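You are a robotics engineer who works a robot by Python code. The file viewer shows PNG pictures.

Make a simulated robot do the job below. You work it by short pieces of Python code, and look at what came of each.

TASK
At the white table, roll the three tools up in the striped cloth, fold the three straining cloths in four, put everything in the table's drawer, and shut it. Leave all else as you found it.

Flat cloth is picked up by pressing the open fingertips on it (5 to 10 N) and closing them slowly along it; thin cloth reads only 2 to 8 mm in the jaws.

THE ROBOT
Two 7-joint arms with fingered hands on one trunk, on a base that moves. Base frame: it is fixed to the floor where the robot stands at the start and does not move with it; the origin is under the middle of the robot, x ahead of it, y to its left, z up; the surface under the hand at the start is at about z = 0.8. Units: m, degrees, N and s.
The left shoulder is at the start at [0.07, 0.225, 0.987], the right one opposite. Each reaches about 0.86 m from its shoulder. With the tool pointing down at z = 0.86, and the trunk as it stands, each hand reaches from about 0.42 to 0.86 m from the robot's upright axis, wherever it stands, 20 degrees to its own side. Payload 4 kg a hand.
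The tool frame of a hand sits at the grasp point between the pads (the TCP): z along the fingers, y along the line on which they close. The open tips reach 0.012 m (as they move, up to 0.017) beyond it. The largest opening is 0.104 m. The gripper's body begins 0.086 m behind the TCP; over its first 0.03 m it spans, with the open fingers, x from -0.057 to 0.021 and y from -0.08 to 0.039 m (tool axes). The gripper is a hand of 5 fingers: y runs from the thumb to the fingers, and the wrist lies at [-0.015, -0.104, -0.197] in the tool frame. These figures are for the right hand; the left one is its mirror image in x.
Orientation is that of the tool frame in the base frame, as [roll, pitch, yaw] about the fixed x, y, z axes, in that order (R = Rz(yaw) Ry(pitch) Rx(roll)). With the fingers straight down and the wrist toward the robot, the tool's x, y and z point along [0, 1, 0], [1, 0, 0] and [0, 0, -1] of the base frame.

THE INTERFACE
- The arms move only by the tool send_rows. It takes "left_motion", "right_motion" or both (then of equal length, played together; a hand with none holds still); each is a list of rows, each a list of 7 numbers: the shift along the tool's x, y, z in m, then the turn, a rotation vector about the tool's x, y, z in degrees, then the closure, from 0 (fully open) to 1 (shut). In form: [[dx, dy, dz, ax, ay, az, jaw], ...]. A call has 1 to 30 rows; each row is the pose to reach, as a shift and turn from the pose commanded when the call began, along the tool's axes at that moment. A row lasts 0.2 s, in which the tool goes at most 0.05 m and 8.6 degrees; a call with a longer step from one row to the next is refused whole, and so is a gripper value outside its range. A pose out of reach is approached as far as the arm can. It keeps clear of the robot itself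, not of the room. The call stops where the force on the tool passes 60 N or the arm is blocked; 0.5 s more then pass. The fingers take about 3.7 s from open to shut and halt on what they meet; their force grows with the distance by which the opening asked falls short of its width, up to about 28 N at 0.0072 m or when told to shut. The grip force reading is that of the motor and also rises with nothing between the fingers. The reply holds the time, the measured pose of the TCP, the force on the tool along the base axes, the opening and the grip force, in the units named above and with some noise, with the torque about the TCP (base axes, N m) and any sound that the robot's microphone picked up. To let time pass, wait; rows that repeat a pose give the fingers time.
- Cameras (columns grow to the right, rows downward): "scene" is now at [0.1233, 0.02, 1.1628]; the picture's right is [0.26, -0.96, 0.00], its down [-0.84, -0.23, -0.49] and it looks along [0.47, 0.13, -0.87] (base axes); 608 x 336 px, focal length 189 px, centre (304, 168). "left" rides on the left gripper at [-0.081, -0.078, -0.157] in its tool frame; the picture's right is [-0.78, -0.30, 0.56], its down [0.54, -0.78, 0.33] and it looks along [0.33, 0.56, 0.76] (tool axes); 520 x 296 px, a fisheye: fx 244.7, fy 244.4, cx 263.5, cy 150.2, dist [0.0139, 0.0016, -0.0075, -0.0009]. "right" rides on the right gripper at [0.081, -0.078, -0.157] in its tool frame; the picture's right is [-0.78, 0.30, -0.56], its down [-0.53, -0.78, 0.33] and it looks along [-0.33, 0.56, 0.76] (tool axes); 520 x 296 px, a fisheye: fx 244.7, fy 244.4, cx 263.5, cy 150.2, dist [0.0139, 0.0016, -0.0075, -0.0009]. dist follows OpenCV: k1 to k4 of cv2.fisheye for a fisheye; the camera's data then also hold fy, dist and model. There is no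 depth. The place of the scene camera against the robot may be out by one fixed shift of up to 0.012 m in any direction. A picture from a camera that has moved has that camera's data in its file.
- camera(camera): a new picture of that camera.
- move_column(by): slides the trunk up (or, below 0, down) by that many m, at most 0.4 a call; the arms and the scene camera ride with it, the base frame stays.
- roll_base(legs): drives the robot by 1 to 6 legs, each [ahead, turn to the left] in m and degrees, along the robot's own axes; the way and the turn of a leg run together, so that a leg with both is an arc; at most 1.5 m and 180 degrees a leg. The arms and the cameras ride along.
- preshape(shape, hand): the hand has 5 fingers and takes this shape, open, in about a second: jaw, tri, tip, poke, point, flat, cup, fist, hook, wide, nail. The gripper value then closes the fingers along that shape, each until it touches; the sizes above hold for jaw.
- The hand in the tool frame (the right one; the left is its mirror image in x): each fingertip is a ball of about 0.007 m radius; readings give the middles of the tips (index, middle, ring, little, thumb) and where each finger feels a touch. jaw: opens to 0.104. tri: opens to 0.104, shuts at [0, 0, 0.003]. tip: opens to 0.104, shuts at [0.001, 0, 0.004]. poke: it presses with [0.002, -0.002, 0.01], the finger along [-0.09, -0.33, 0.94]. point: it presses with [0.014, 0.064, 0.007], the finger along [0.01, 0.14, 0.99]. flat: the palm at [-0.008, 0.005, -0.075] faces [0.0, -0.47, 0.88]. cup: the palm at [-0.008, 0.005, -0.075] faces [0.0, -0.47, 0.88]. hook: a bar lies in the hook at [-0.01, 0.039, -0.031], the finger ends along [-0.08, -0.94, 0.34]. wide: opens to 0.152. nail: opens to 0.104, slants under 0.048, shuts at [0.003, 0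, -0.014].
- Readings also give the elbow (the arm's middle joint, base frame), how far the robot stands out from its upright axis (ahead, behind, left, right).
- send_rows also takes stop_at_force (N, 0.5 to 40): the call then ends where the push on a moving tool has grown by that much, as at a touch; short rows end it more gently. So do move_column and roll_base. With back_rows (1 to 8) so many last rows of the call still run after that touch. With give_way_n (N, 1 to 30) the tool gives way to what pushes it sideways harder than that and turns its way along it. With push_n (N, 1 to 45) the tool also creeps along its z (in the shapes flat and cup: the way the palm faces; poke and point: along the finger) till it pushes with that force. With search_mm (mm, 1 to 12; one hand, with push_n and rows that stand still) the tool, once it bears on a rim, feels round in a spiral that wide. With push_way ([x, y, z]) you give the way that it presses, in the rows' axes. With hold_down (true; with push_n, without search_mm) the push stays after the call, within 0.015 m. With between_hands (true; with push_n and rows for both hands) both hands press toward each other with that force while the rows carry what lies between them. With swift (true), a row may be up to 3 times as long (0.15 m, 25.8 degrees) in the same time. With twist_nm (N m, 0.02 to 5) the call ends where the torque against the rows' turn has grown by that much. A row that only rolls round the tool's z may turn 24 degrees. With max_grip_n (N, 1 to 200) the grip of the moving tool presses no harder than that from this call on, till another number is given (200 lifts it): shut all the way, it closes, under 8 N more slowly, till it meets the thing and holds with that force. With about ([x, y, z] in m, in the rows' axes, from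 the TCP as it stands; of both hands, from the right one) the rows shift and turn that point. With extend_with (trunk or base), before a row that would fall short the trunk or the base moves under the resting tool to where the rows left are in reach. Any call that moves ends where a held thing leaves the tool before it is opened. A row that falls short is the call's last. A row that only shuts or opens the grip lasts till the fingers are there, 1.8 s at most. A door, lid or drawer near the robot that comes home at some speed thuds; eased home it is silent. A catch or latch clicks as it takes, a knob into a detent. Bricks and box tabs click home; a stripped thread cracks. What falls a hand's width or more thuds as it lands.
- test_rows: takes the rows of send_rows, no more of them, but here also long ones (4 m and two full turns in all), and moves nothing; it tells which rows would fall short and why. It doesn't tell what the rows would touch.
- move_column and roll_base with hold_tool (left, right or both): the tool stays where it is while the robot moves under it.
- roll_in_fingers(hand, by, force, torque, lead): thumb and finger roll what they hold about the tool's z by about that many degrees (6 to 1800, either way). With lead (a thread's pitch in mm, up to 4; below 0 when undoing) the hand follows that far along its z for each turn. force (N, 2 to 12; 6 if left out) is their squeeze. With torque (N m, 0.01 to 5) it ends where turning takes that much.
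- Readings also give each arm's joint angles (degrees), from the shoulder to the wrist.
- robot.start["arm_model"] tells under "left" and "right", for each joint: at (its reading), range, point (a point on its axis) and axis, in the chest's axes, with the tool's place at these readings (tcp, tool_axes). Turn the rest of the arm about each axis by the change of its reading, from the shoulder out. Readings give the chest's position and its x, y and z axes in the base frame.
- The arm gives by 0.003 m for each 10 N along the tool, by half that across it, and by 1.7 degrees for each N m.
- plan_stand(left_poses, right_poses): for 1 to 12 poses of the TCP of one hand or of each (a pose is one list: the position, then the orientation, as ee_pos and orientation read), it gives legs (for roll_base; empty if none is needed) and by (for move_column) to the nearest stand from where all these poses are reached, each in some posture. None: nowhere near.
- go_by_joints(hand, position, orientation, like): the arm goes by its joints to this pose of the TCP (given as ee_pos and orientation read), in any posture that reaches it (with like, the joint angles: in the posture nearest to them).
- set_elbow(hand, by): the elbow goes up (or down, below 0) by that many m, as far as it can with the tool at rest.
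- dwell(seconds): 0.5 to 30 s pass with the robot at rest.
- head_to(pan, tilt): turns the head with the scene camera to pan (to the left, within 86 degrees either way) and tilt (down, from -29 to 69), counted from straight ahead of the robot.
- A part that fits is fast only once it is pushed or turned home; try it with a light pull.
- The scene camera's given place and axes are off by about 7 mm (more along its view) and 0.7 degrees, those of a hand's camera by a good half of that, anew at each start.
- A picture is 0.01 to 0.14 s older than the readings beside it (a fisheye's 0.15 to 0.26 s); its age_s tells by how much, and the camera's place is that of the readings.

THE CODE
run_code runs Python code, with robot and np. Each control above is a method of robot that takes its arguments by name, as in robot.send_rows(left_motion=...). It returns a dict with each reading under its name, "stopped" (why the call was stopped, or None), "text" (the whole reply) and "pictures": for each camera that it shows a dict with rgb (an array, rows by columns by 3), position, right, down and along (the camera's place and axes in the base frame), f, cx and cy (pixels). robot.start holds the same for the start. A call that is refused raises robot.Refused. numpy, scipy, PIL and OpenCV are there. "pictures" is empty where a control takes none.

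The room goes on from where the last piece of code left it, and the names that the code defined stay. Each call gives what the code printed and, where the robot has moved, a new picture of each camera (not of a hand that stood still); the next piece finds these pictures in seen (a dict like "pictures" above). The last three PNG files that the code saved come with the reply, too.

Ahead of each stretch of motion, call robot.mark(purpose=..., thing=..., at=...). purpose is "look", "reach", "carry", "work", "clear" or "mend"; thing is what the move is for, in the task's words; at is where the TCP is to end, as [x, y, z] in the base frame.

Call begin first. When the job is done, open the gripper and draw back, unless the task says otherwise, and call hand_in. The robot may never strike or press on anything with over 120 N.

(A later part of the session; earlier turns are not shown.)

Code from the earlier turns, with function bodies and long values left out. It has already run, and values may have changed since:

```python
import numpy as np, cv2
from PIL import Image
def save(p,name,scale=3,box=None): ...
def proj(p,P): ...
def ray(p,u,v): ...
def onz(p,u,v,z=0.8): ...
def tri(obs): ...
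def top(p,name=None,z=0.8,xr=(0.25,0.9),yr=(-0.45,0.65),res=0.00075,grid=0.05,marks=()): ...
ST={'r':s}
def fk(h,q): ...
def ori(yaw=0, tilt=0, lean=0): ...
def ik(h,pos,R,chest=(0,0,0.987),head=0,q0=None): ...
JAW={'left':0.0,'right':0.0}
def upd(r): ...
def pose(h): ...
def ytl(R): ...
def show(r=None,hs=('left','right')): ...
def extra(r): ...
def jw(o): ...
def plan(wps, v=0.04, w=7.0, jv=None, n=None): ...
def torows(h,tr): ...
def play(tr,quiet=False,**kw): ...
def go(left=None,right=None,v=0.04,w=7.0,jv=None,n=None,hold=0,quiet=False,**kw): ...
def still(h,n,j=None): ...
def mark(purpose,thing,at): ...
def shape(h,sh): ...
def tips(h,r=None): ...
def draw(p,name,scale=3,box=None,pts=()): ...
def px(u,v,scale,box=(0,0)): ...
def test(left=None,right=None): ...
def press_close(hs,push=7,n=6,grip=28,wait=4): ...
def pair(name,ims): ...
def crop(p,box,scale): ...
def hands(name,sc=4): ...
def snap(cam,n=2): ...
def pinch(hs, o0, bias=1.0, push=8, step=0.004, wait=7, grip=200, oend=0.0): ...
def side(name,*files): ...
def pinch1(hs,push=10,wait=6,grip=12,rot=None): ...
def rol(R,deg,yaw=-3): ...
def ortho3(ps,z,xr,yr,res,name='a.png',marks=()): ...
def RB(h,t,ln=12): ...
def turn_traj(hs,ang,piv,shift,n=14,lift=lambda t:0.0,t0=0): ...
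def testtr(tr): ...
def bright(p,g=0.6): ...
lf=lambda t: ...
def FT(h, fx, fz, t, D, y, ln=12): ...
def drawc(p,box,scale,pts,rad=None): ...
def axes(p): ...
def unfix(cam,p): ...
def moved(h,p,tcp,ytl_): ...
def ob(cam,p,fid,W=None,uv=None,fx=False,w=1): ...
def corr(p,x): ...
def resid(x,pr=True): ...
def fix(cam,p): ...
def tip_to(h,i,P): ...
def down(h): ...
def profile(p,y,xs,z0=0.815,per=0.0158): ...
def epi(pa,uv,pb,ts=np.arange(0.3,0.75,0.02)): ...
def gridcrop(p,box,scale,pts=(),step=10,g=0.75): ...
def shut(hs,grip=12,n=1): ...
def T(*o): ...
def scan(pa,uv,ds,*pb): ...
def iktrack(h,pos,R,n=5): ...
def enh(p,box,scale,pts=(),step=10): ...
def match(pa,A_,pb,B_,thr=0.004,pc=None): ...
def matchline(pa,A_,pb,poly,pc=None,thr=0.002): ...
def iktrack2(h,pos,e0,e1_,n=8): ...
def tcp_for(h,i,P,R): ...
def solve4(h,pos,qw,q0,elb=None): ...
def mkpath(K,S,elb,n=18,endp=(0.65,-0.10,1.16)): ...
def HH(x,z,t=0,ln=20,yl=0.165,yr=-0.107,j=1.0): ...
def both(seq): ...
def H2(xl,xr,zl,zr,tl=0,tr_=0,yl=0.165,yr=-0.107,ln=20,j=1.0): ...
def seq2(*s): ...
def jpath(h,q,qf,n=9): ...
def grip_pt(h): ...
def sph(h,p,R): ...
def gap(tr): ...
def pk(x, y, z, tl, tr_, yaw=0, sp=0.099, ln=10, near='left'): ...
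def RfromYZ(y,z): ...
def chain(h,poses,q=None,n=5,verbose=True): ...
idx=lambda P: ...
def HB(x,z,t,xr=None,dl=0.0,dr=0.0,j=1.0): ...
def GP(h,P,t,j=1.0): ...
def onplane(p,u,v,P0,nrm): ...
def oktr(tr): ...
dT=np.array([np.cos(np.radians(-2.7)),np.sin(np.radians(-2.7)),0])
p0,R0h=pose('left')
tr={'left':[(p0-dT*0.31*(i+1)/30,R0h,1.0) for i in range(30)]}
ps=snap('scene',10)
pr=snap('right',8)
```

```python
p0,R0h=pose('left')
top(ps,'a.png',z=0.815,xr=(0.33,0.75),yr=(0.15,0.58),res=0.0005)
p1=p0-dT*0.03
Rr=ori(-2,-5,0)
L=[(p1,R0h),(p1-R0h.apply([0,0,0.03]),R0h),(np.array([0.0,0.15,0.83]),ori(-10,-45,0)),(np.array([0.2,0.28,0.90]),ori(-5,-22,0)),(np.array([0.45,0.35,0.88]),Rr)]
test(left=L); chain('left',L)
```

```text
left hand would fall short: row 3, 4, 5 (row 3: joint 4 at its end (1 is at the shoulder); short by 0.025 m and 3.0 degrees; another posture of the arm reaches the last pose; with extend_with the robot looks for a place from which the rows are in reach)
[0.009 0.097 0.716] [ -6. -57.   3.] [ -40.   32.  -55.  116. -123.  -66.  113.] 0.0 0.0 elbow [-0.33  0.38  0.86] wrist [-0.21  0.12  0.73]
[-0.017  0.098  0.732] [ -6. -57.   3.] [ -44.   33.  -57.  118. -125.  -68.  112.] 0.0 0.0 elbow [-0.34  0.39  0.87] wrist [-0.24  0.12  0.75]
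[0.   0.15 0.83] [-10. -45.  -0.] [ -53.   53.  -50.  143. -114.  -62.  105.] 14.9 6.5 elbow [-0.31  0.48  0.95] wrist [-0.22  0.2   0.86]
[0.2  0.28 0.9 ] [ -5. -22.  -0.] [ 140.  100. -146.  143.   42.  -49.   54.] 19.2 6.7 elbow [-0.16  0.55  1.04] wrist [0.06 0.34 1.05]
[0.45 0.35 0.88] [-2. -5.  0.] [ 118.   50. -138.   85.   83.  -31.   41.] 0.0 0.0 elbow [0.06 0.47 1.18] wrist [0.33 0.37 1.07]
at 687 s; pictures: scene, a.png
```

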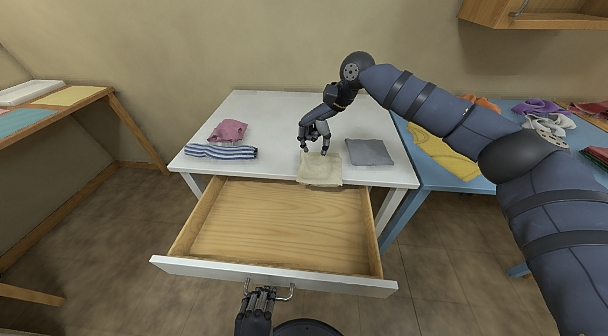

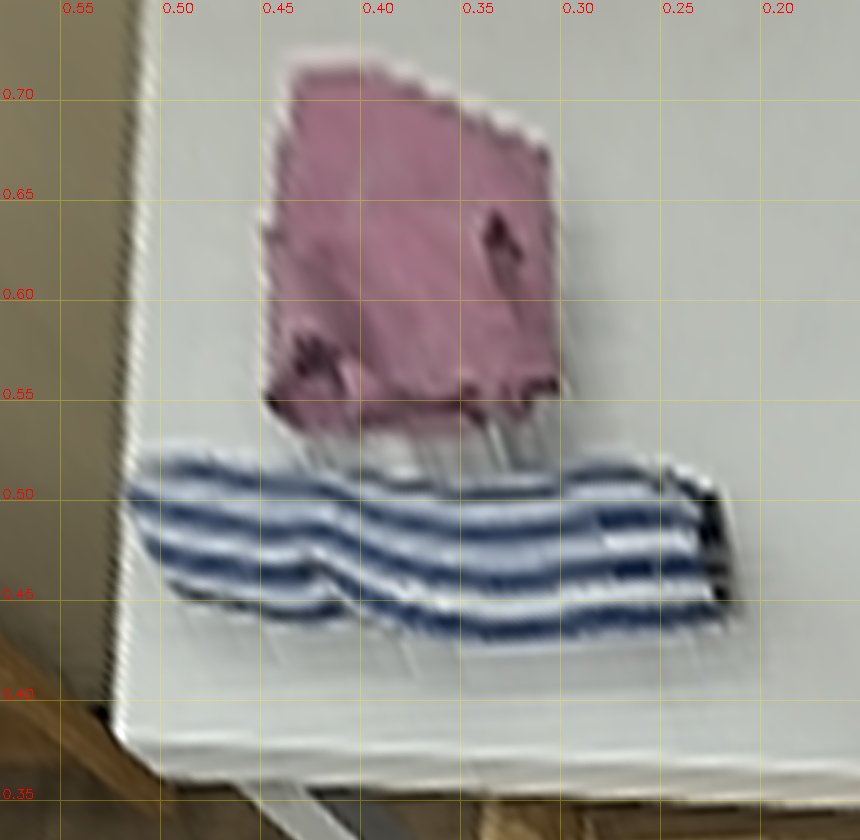

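```python
mark('work','drawer',p1)
tr={'left':[(p0-dT*0.03*(i+1)/4,R0h,1.0) for i in range(4)]}
r=play(tr,stop_at_force=18,give_way_n=8)
p1,R1=pose('left')
mark('clear','drawer',p1-R1.apply([0,0,0.03]))
r=upd(robot.send_rows(left_motion=still('left',1,jw(0.034))))
p1,R1=pose('left'); show(r,['left']); print(tips('left').round(3))
for y2,yw in ((0.17,-25),(0.2,-35)):
    Lw=[(p1-R1.apply([0,0,0.026])+[-0.004,0,-0.002],R1,jw(0.034)),(np.array([-0.025,0.11,0.79]),ori(-10,-57,0),jw(0.034)),(np.array([0.02,0.13,0.835]),ori(-15,-57,0),jw(0.04)),(np.array([0.15,y2,0.85]),ori(yw,-55,0),jw(0.06)),(np.array([0.30,0.27,0.875]),ori(yw,-36,0),jw(0.08)),(np.array([0.44,0.345,0.885]),ori(-2,-6,0),jw(0.088))]
    tr=plan({'left':Lw},0.03,6.0); print(len(tr['left']),oktr(tr)); chain('left',[w[:2] for w in Lw])
```

```text
t 689.3 stopped stopped in row 4 (left hand): the force on the tool changed by as much as was asked; the commanded pose now lies on the row's line, as far along as the tool got
  left [0.0202, 0.097, 0.7156] ytl [ -5.9 -57.5   3.7] F [7.9, -2.3, -0.5] open 0.0 grip 24.8 q [-39, 31, -54, 116, -121, -65, 112]
   > left_touch: [[-0.0067, 0.0053, -0.0046], [0.0103, 0.0015, -0.0028], [0.0285, 0.0021, -0.0019], [0.0414, 0.0025, -0.0109], [-0.0012, -0.007, -0.0052]]
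   > left joints allow a turn about the tool's z of: [70.0, -60.0]
   > stopped in row 4 (left hand): the force on the tool changed by as much as was asked; the commanded pose now lies on the row's line, as far along as the tool got
t 691.5 stopped None
  left [0.0206, 0.097, 0.7153] ytl [ -6.4 -57.4   4.3] F [3.9, 0.0, 0.9] open 0.034 grip 0.0 q [-39, 31, -54, 116, -121, -65, 111]
[[0.036 0.09  0.733]
 [0.037 0.106 0.733]
 [0.034 0.122 0.736]
 [0.026 0.139 0.746]
 [0.01  0.099 0.693]]
left hand would fall short: row 8, 9, 10, 11, 12, 13, 14, 15, 16, 17, 18, 19, 20, 21, 22, 23, 24 (row 8: joint 4 at its end (1 is at the shoulder); short by 0.017 m and 1.0 degrees; another posture of the arm reaches the last pose; with extend_with the robot looks for a place from which the rows are in reach)
left fingertips at the last pose, as now bent (base frame): [[0.461, 0.341, 0.882], [0.461, 0.358, 0.882], [0.462, 0.374, 0.886], [0.464, 0.39, 0.898], [0.412, 0.348, 0.878]]
27 False
[-0.005  0.098  0.727] [ -6. -57.   4.] [ -42.   33.  -56.  118. -124.  -67.  111.] 0.0 0.0 elbow [-0.33  0.39  0.87] wrist [-0.23  0.12  0.75]
[-0.025  0.11   0.79 ] [-10. -57.   0.] [ -48.   45.  -58.  132. -125.  -65.  110.] 0.0 0.0 elbow [-0.32  0.44  0.91] wrist [-0.24  0.16  0.81]
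[0.02  0.13  0.835] [-15. -57.  -0.] [ -46.   55.  -51.  143. -116.  -58.  108.] 1.7 0.7 elbow [-0.29  0.48  0.94] wrist [-0.19  0.2   0.85]
[0.15 0.17 0.85] [-25. -55.   0.] [-16.  76. -44. 143. -82. -47. 119.] 0.9 0.3 elbow [-0.16  0.54  0.99] wrist [-0.04  0.28  0.88]
[0.3   0.27  0.875] [-25. -36.   0.] [ 25.  84. -45. 126.  -0. -16.  78.] 0.0 0.0 elbow [-0.11  0.55  1.05] wrist [0.12 0.37 0.97]
[0.44  0.345 0.885] [-2. -6. -0.] [ 66.  56. -58.  89.  57. -62.  29.] 0.0 0.0 elbow [0.04 0.49 1.02] wrist [0.32 0.36 1.07]
left hand would fall short: row 8, 9, 10, 11, 12 (row 8: joint 4 at its end (1 is at the shoulder); short by 0.018 m and 3.0 degrees; another posture of the arm reaches the last pose; with extend_with the robot looks for a place from which the rows are in reach)
left fingertips at the last pose, as now bent (base frame): [[0.461, 0.341, 0.882], [0.461, 0.358, 0.882], [0.462, 0.374, 0.886], [0.464, 0.39, 0.898], [0.412, 0.348, 0.878]]
28 False
[-0.005  0.098  0.727] [ -6. -57.   4.] [ -42.   33.  -56.  118. -124.  -67.  111.] 0.0 0.0 elbow [-0.33  0.39  0.87] wrist [-0.23  0.12  0.75]
[-0.025  0.11   0.79 ] [-10. -57.   0.] [ -48.   45.  -58.  132. -125.  -65.  110.] 0.0 0.0 elbow [-0.32  0.44  0.91] wrist [-0.24  0.16  0.81]
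[0.02  0.13  0.835] [-15. -57.  -0.] [ -46.   55.  -51.  143. -116.  -58.  108.] 1.7 0.7 elbow [-0.29  0.48  0.94] wrist [-0.19  0.2   0.85]
[0.15 0.2  0.85] [-35. -55.   0.] [-22.  90. -37. 138. -98. -47. 146.] 0.0 0.0 elbow [-0.14  0.55  1.07] wrist [-0.02  0.34  0.88]
[0.3   0.27  0.875] [-35. -36.   0.] [  6.  80. -22. 119. -95.   9. 167.] 0.0 0.0 elbow [-0.12  0.55  1.02] wrist [0.14 0.4  0.97]
[0.44  0.345 0.885] [-2. -6. -0.] [  43.   16.    8.   89. -163.   91.  171.] 0.0 0.0 elbow [0.08 0.32 0.87] wrist [0.32 0.36 1.07]
at 692 s; pictures: scene, left
```

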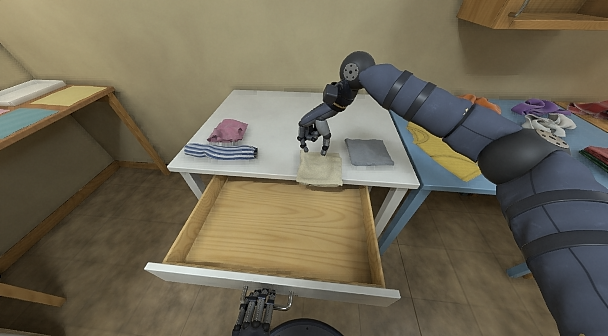

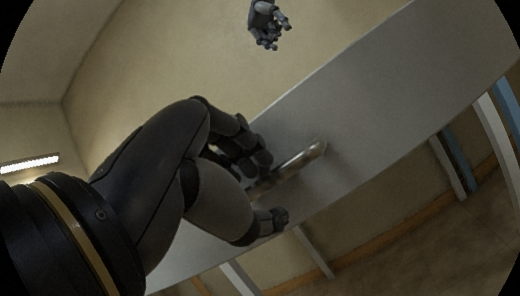

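```python
pw=p1-R1.apply([0,0,0.028])+[-0.006,0,-0.003]
mark('clear','drawer',pw+[0,0,0.07])
tr=plan({'left':[(pw,R1,jw(0.034))]},0.012,5.0)
if oktr(tr): play(tr)
print(tips('left').round(3))
r=upd(robot.move_column(by=0.07,stop_at_force=10)); show(r); ch=np.array(r['chest position']); print(ch)
for y2,yw in ((0.17,-20),(0.15,-25),(0.15,-10)):
    Lw=[(np.array([0.015,0.105,0.84]),ori(-10,-57,0),jw(0.04)),(np.array([0.15,y2,0.86]),ori(yw,-52,0),jw(0.06)),(np.array([0.30,0.27,0.88]),ori(yw,-30,0),jw(0.08)),(np.array([0.445,0.345,0.885]),ori(-2,-6,0),jw(0.088))]
    tr=plan({'left':Lw},0.03,6.0); print(len(tr['left']),oktr(tr)); chain('left',[w[:2] for w in Lw])
```

```text
t 692.6 stopped None
  left [-0.0123, 0.0984, 0.7276] ytl [ -5.1 -57.5   2.8] F [3.9, -0.7, 1.9] open 0.0343 grip 0.1 q [-42, 33, -57, 118, -125, -69, 112]
   > left joints allow a turn about the tool's z of: [70.0, -20.0]
[[ 0.004  0.092  0.746]
 [ 0.004  0.108  0.745]
 [ 0.002  0.124  0.749]
 [-0.007  0.141  0.758]
 [-0.022  0.1    0.705]]
t 697.5 stopped None
  left [-0.0114, 0.0983, 0.7976] ytl [ -5.1 -57.6   2.8] F [2.6, -0.9, 0.3] open 0.0343 grip 0.2 q [-42, 33, -56, 118, -125, -68, 112]
  right [0.3481, -0.0005, 1.0093] ytl [64.8 10.1  9.8] F [0.3, 0.1, 0.1] open 0.0399 grip 0.0 q [89, 20, -77, 74, 98, -77, -7]
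[-0.219 -0.     1.156]
22 True
[0.015 0.105 0.84 ] [-10. -57.   0.] [ -42.   42.  -54.  130. -119.  -59.  110.] 0.0 0.0 elbow [-0.31  0.43  0.96] wrist [-0.2   0.16  0.86]
[0.15 0.17 0.86] [-20. -52.   0.] [-28.  60. -35. 136. -84. -40. 112.] 0.0 0.0 elbow [-0.21  0.51  0.99] wrist [-0.05  0.26  0.9 ]
[0.3  0.27 0.88] [-20. -30.  -0.] [ 22.  77. -48. 123.   3. -24.  71.] 0.0 0.0 elbow [-0.1   0.54  1.08] wrist [0.13 0.35 1.  ]
[0.445 0.345 0.885] [-2. -6. -0.] [ 59.  54. -59.  85.  52. -55.  30.] 0.0 0.0 elbow [0.03 0.48 1.06] wrist [0.32 0.36 1.07]
22 True
[0.015 0.105 0.84 ] [-10. -57.   0.] [ -42.   42.  -54.  130. -119.  -59.  110.] 0.0 0.0 elbow [-0.31  0.43  0.96] wrist [-0.2   0.16  0.86]
[0.15 0.15 0.86] [-25. -52.   0.] [-25.  60. -36. 136. -84. -35. 112.] 0.0 0.0 elbow [-0.21  0.5   0.99] wrist [-0.04  0.26  0.9 ]
[0.3  0.27 0.88] [-25. -30.  -0.] [ 30.  79. -56. 120.   4. -17.  69.] 0.0 0.0 elbow [-0.1   0.55  1.09] wrist [0.13 0.36 1.  ]
[0.445 0.345 0.885] [-2. -6. -0.] [ 65.  56. -68.  85.  55. -52.  32.] 0.0 0.0 elbow [0.04 0.49 1.08] wrist [0.32 0.36 1.07]
22 True
[0.015 0.105 0.84 ] [-10. -57.   0.] [ -42.   42.  -54.  130. -119.  -59.  110.] 0.0 0.0 elbow [-0.31  0.43  0.96] wrist [-0.2   0.16  0.86]
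[0.15 0.15 0.86] [-10. -52.   0.] [-28.  46. -38. 137. -79. -45.  94.] 0.0 0.0 elbow [-0.25  0.45  0.94] wrist [-0.06  0.2   0.9 ]
[0.3  0.27 0.88] [-10. -30.  -0.] [ 12.  70. -36. 127.   1. -40.  69.] 0.0 0.0 elbow [-0.11  0.53  1.04] wrist [0.12 0.32 1.  ]
[0.445 0.345 0.885] [-2. -6. -0.] [ 52.  51. -48.  85.  49. -59.  25.] 0.0 0.0 elbow [0.03 0.47 1.03] wrist [0.32 0.36 1.07]
at 697 s; pictures: scene, right, left
```

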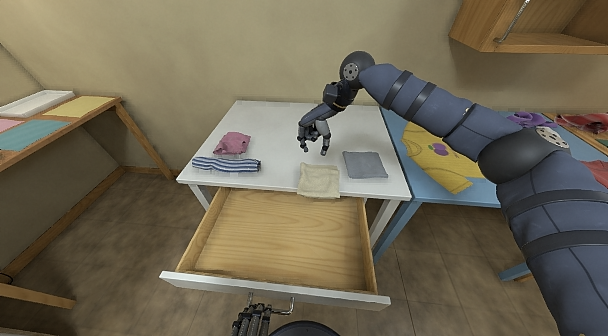

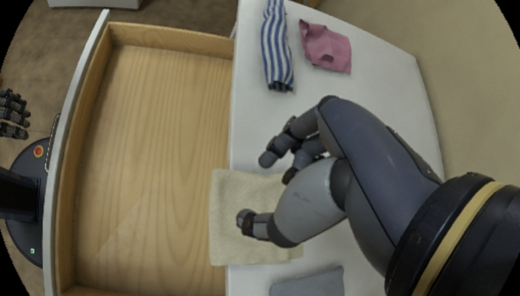

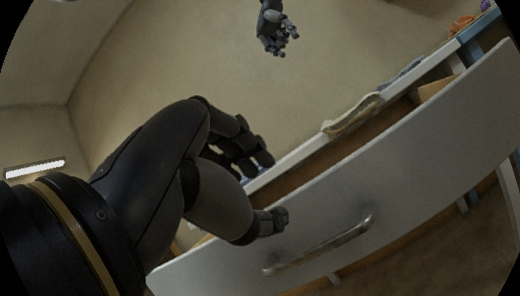

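```python
Lw=[(np.array([0.012,0.105,0.842]),ori(-8,-57,0),jw(0.04)),(np.array([0.15,0.16,0.862]),ori(-12,-52,0),jw(0.06)),(np.array([0.30,0.27,0.885]),ori(-12,-30,0),jw(0.08)),(np.array([0.45,0.345,0.885]),ori(-2,-6,0),jw(0.088))]
tr=plan({'left':Lw},0.03,6.0)
mark('reach','roll of tools',(0.46,0.345,0.8153))
if oktr(tr): play(tr)
ps=snap('scene',6); pl=snap('left',8); pr=snap('right',6)
ortho3([pl,ps,pr],0.815,(0.36,0.74),(0.17,0.55),0.0007,'a.png'); save(pl,'b.png',2); print(tips('left').round(3))
```

```text
t 702.4 stopped None
  left [0.4497, 0.3437, 0.8862] ytl [-1.9 -6.2 -0.1] F [0.8, 1.3, 1.6] open 0.0868 grip 0.0 q [53, 51, -48, 84, 49, -58, 26]
   > left joints allow a turn about the tool's z of: [90.0, -130.0]
[[0.501 0.336 0.888]
 [0.502 0.352 0.887]
 [0.501 0.37  0.892]
 [0.5   0.385 0.908]
 [0.399 0.345 0.877]]
at 702 s; pictures: scene, left, a.png, b.png
```

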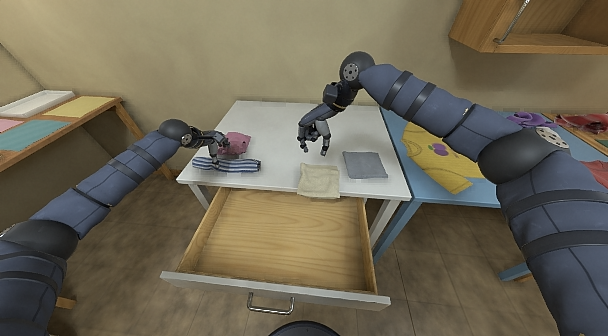

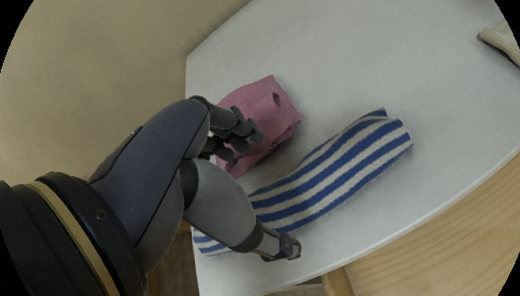

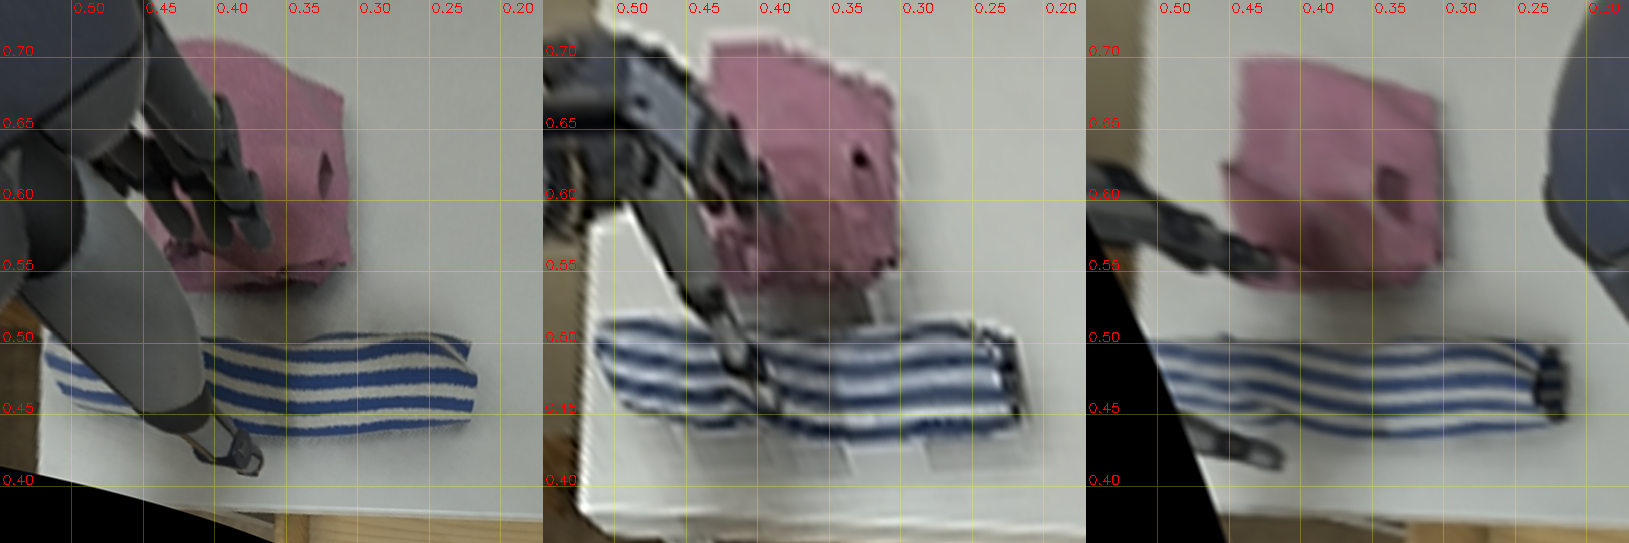

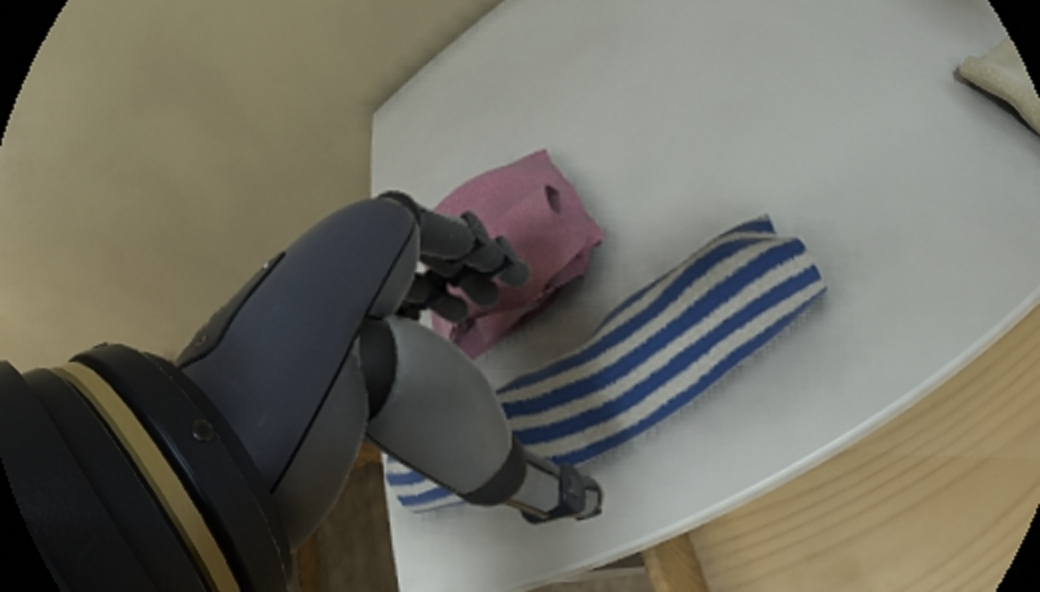

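```python
Rr=ori(-1,0,0)
tg=np.array([0.467,0.35,0.8150])
mark('reach','roll of tools',tg)
go(left=[(tg+[0,0,0.035],Rr,jw(0.09)),(tg,Rr,jw(0.09))],v=0.016,w=5,quiet=False)
print(tips('left').round(3))
shut(['left'],8,3); JAW['left']=1.0
ps=snap('scene',4); pl=snap('left',6); pr=snap('right',6)
save(pl,'b.png',2); Image.fromarray(gridcrop(pr,(220,0,380,110),7,step=20)).save('a.png')
```

```text
t 704.0 stopped None
  left [0.4675, 0.3503, 0.8154] ytl [-1.3  0.3  0. ] F [0.8, 0.6, 2.0] open 0.0888 grip 0.0 q [54, 43, -52, 68, 51, -55, 19]
   > left joints allow a turn about the tool's z of: [60.0, -100.0]
[[0.519 0.343 0.811]
 [0.52  0.36  0.811]
 [0.521 0.377 0.814]
 [0.52  0.391 0.832]
 [0.414 0.352 0.813]]
t 708.3 stopped None
  left [0.4669, 0.3501, 0.8169] ytl [-1.2  0.4  0. ] F [1.2, 1.7, 6.1] open 0.0083 grip 8.0 q [54, 43, -52, 69, 52, -56, 19]
   > left_touch: [-, -, -, -, [-0.0009, -0.0282, 0.0054]]
   > left joints allow a turn about the tool's z of: [60.0, -100.0]
left [-0.007  0.008  0.006] [-0.001 -0.035  0.005] 0.0427
at 710 s; pictures: scene, left, b.png, a.png
```

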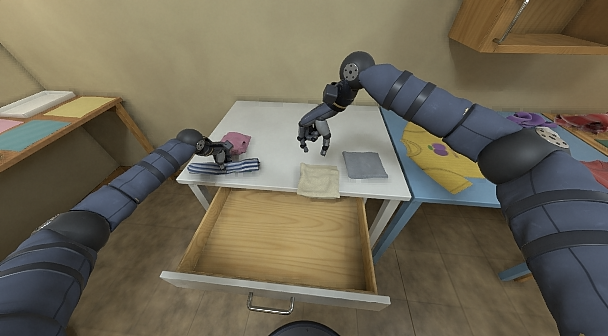

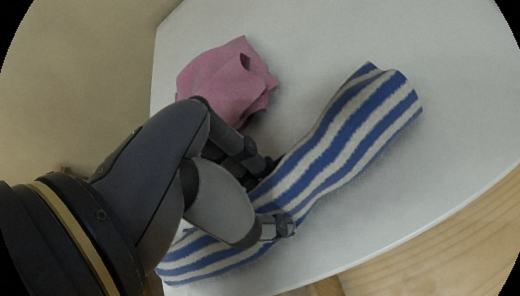

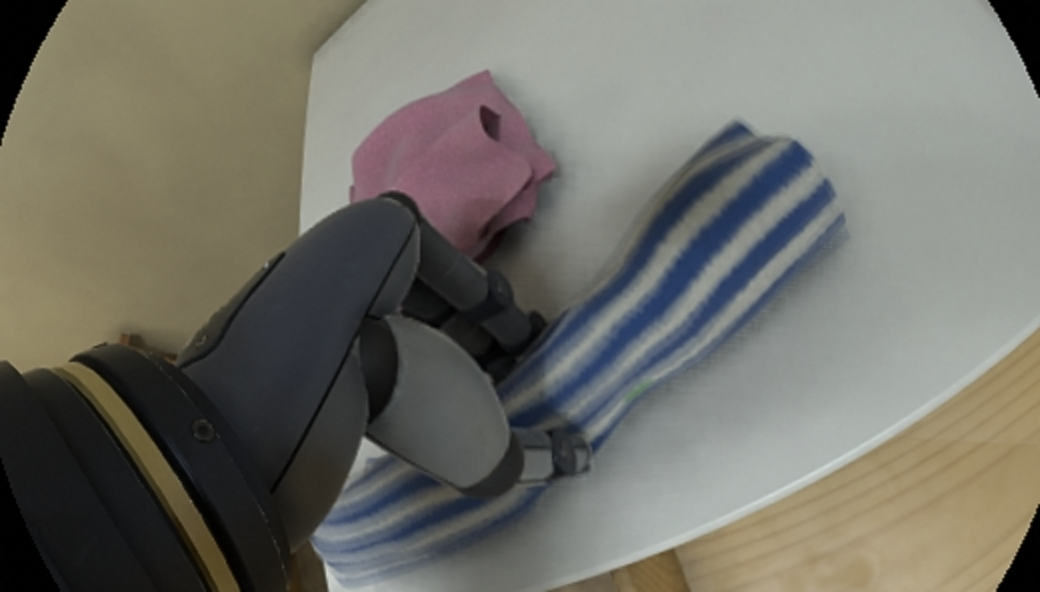

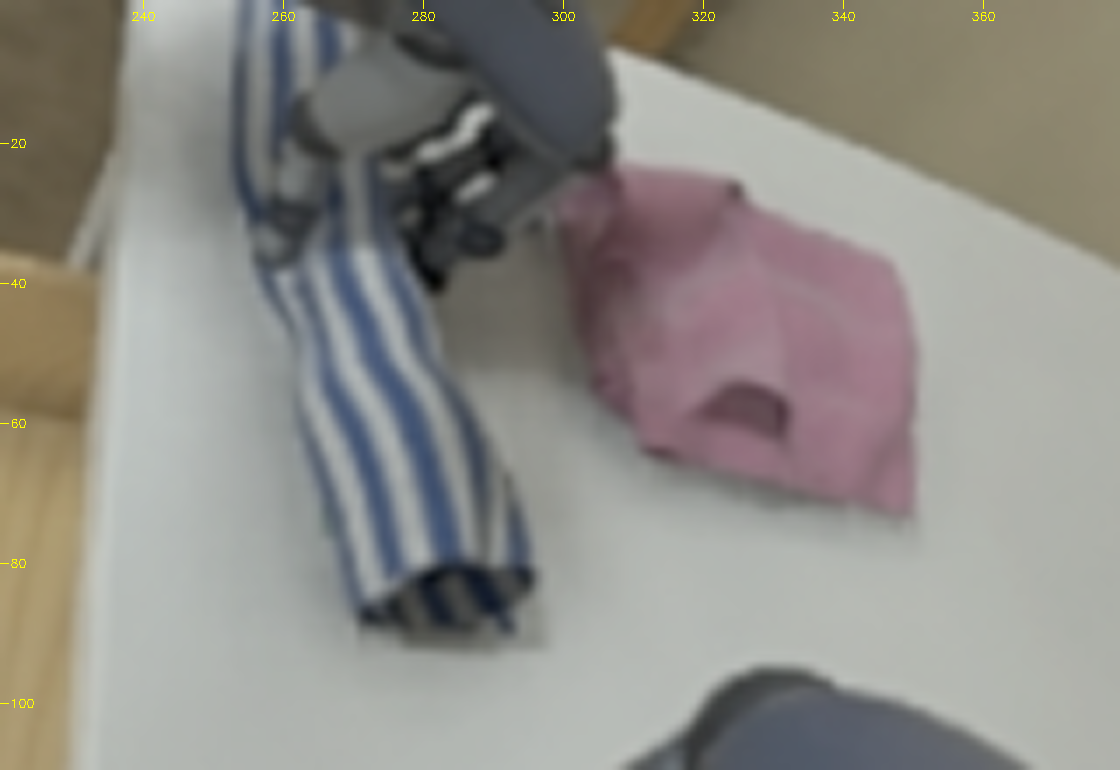

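```python
pl=snap('left',8); pr=snap('right',8); ps=snap('scene',6)
Image.fromarray(gridcrop(pl,(140,50,440,296),5,step=20,g=0.8)).save('b.png'); Image.fromarray(gridcrop(pr,(220,0,330,110),9,step=20)).save('a.png')
r=upd(robot.dwell(seconds=0.5)); show(r,['left']); extra(r); print(r['left_fingertips']); print(tips('left').round(3))
```

```text
t 710.5 stopped None
  left [0.4674, 0.3499, 0.8185] ytl [-1.3  0.4  0.1] F [2.5, 1.7, 7.4] open 0.0043 grip 5.1 q [54, 43, -52, 68, 52, -56, 19]
   > left_touch: [-, [0.0106, -0.0031, 0.0072], -, -, [-0.0009, -0.0306, 0.007]]
[[-0.0079, 0.0066, 0.005], [0.0109, 0.0026, 0.0052], [0.0284, 0.0018, 0.0008], [0.0426, 0.002, -0.0121], [-0.0011, -0.0347, 0.0049]]
[[0.474 0.342 0.813]
 [0.47  0.361 0.813]
 [0.47  0.378 0.818]
 [0.47  0.392 0.831]
 [0.433 0.35  0.814]]
at 710 s; pictures: scene, b.png, a.png
```

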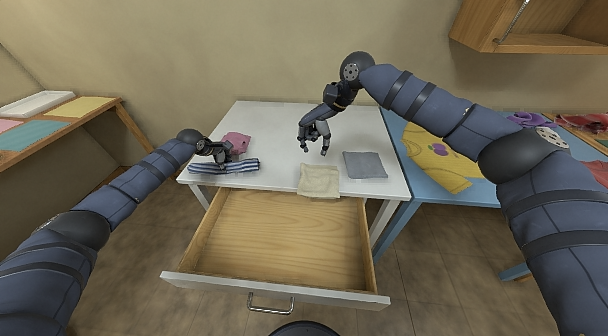

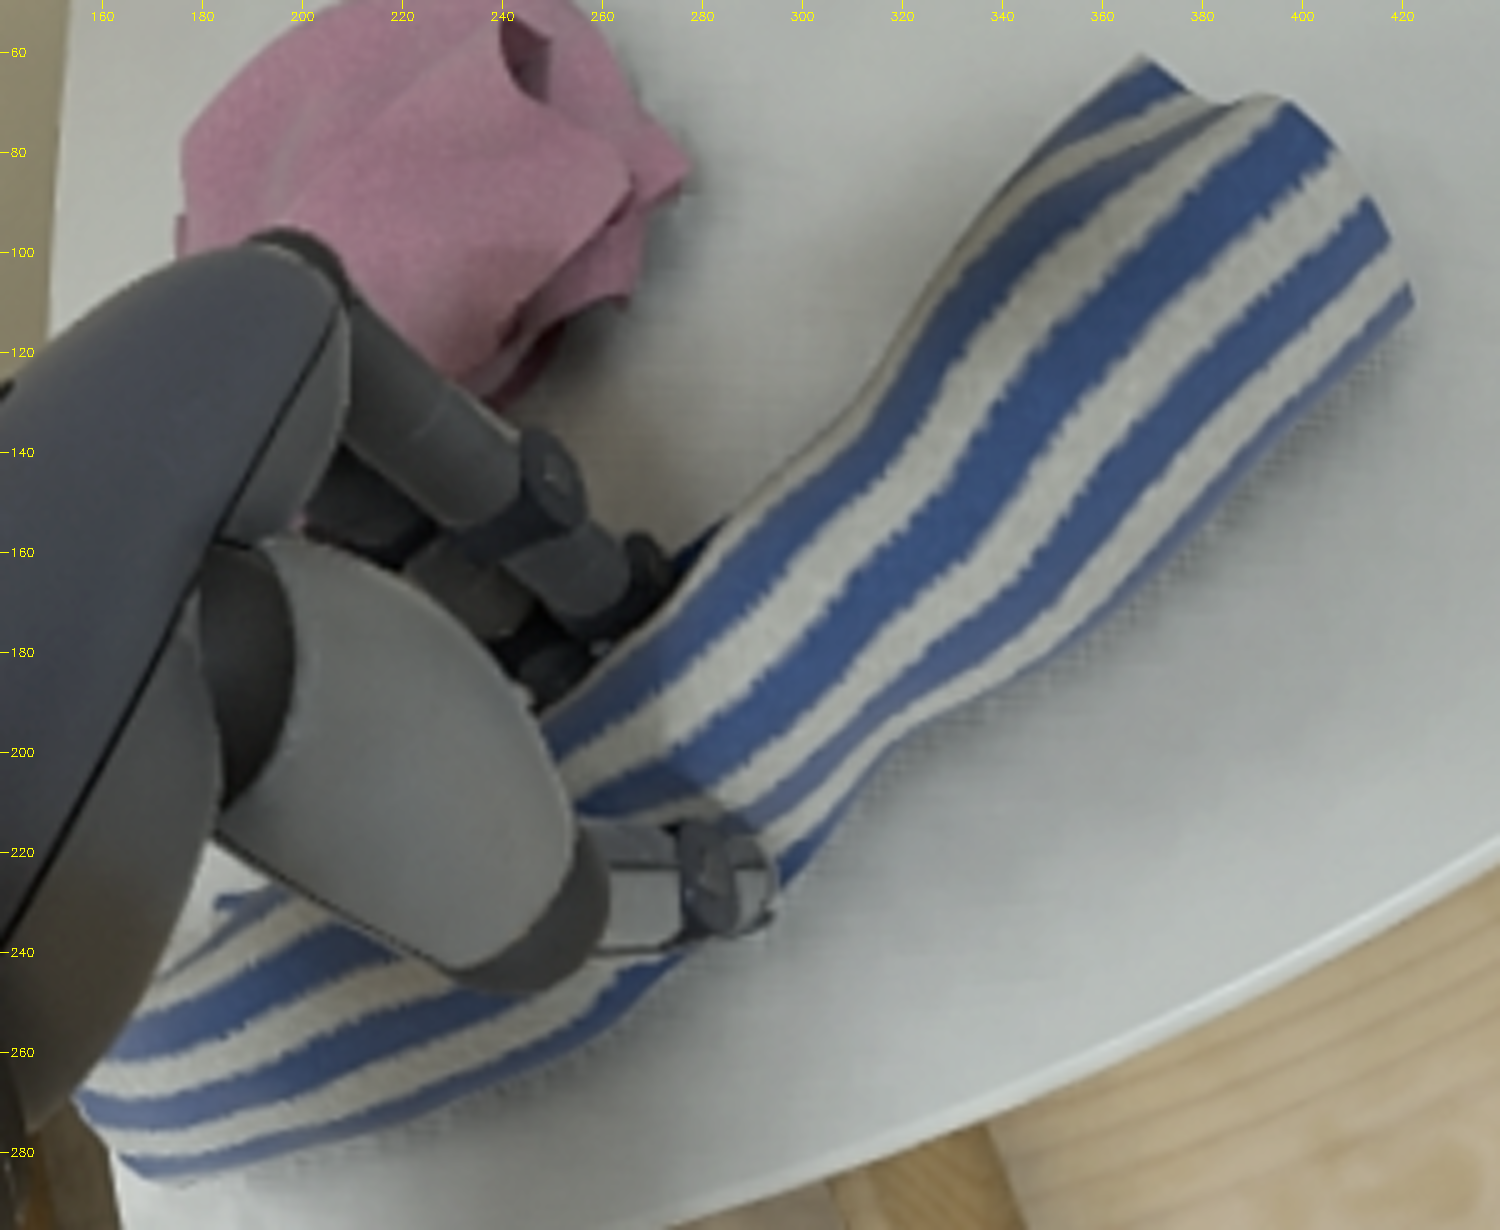

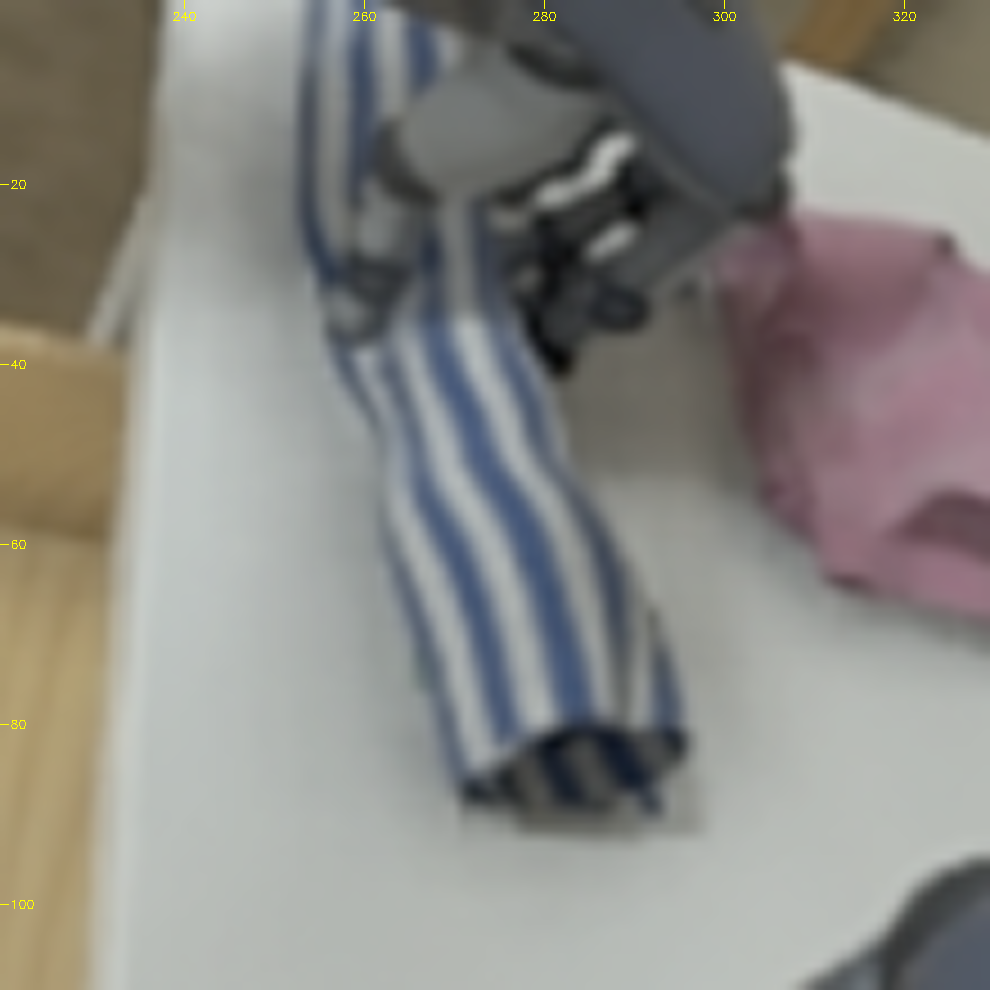

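```python
p,R=pose('left'); p=np.array([0.467,0.35,0.8165])
mark('carry','roll of tools',(0.16,0.225,0.70))
go(left=[(p+[0,0,0.045],Rr,1.0)],v=0.006)
print(ST['r']['left_fingertips'])
pl=snap('left',4); pr=snap('right',4); ps=snap('scene',4)
Image.fromarray(gridcrop(pl,(140,50,440,296),4,step=20,g=0.8)).save('b.png'); Image.fromarray(gridcrop(pr,(220,0,330,110),8,step=20)).save('a.png'); save(ps,'c.png',9,(170,120,290,190))
```

```text
t 712.7 stopped None
  left [0.4665, 0.3503, 0.8579] ytl [-0.8 -0.1  0.1] F [2.2, 0.1, -2.8] open 0.0003 grip 7.3 q [57, 45, -51, 73, 52, -60, 20]
   > left_touch: [-, -, -, -, [0.0015, -0.0214, 0.0037]]
   > left joints allow a turn about the tool's z of: [60.0, -100.0]
[[-0.0059, 0.0016, 0.0049], [0.0113, 0.0016, 0.0056], [0.0269, 0.0004, -0.0004], [0.0426, 0.002, -0.0121], [0.0, -0.0292, 0.0037]]
at 713 s; pictures: scene, left, b.png, a.png, c.png
```

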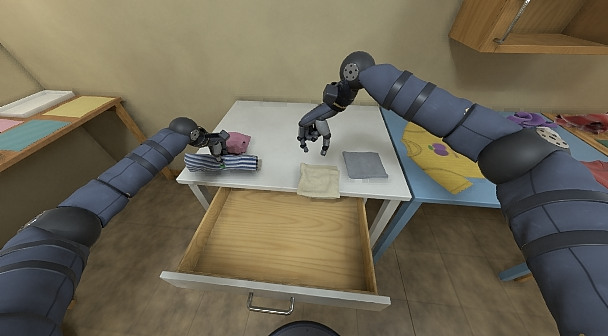

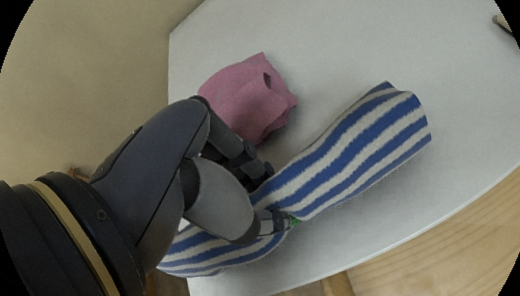

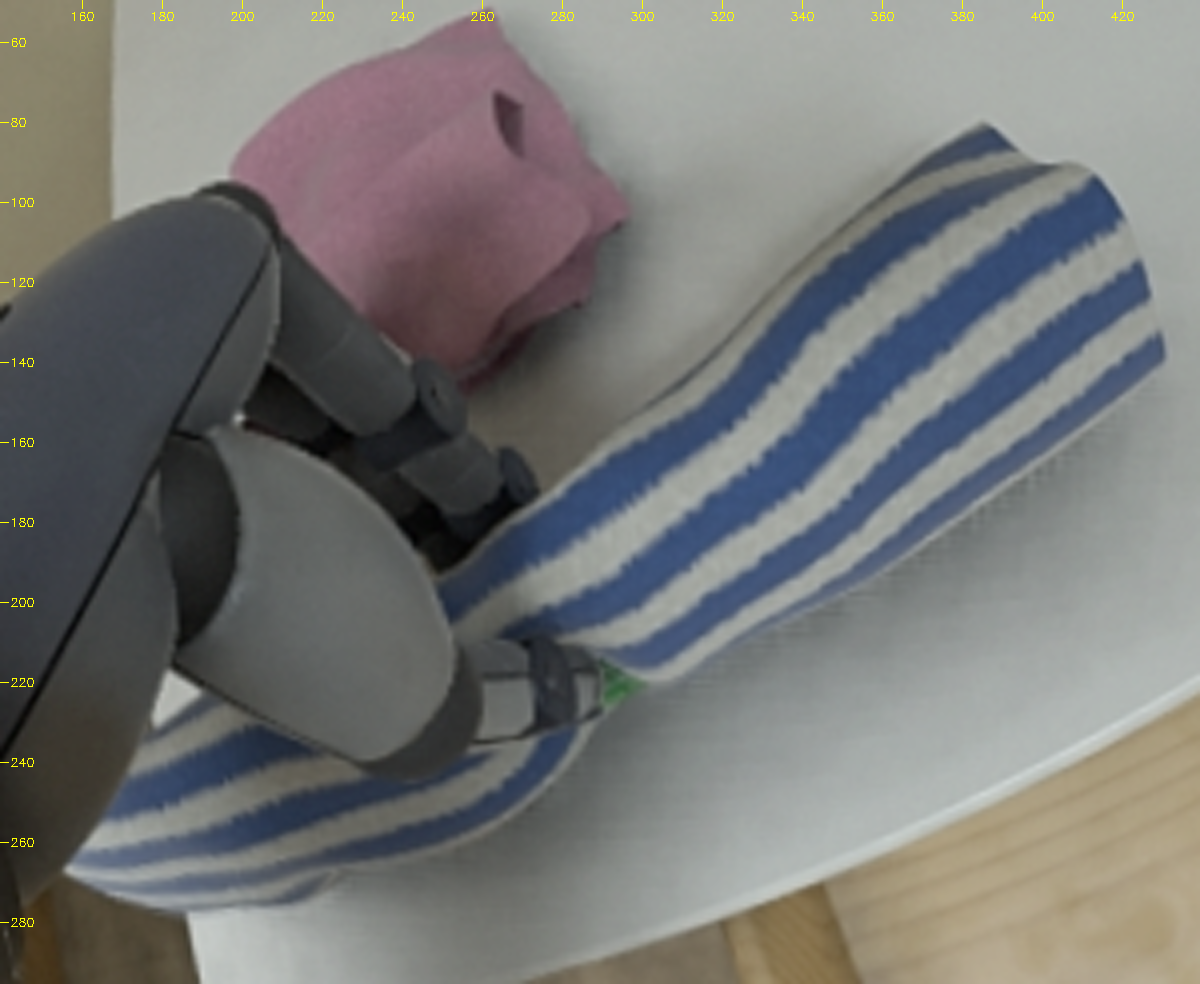

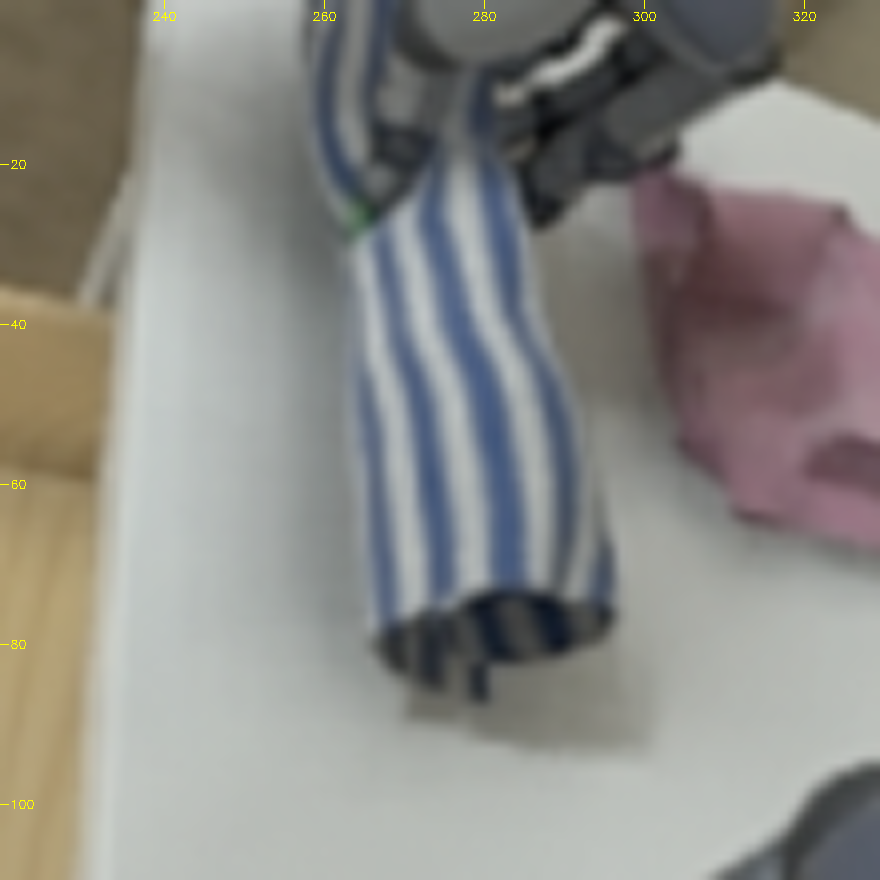

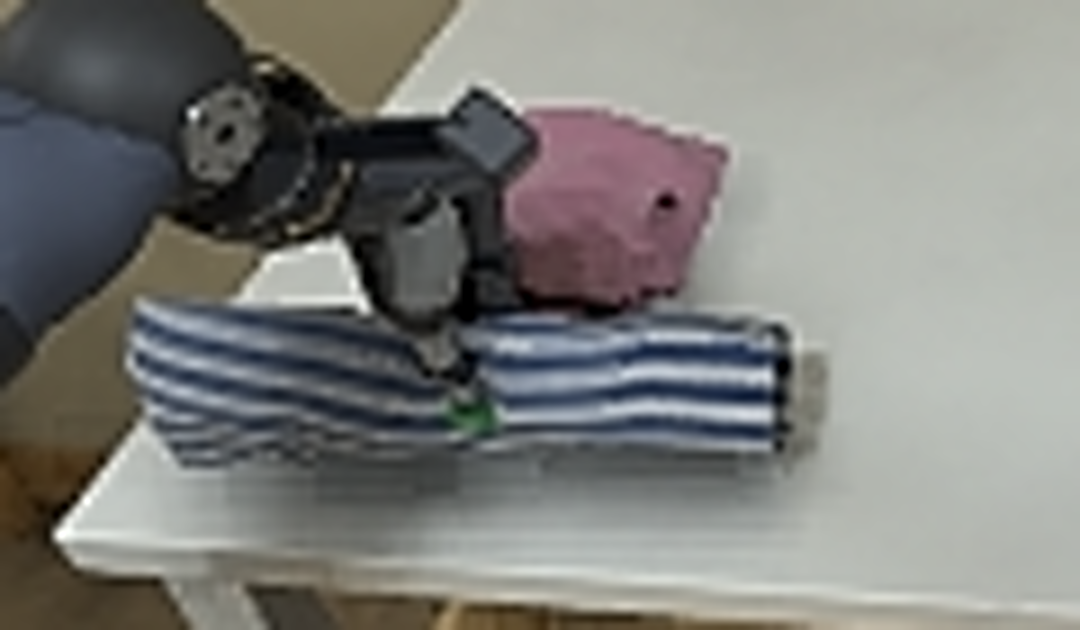

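```python
Ry=lambda t: ori(-2.7,t,0)
Lw=[((0.445,0.33,0.885),Ry(-4),1.0),((0.34,0.235,0.885),Ry(-12),1.0),((0.275,0.197,0.84),Ry(-17),1.0),((0.268,0.195,0.785),Ry(-18),1.0)]
tr=plan({'left':Lw},0.018,4.0)
print(gap({'left':tr['left'],'right':[pose('right')]*len(tr['left'])}).min())
if oktr(tr): play(tr)
print(ST['r']['left_fingertips'])
pl=snap('left',3); pr=snap('right',3); ps=snap('scene',3)
Image.fromarray(gridcrop(pl,(140,50,440,296),4,step=20,g=0.8)).save('b.png'); Image.fromarray(gridcrop(pr,(120,0,280,190),6,step=20)).save('a.png'); save(ps,'c.png',7,(170,140,320,260))
```

```text
0.126
t 717.9 stopped None
  left [0.2683, 0.1955, 0.7847] ytl [ -3.  -18.3   0.1] F [1.1, 0.8, 0.1] open 0.001 grip 7.6 q [22, 53, -57, 124, -6, -62, 72]
   > left_touch: [-, -, -, -, [0.0019, -0.0229, 0.0051]]
   > left joints allow a turn about the tool's z of: [60.0, -100.0]
[[-0.0059, 0.0016, 0.0049], [0.0113, 0.0016, 0.0056], [0.0271, 0.0016, 0.0011], [0.0426, 0.002, -0.0121], [0.0, -0.0292, 0.0037]]
at 718 s; pictures: scene, left, b.png, a.png, c.png
```

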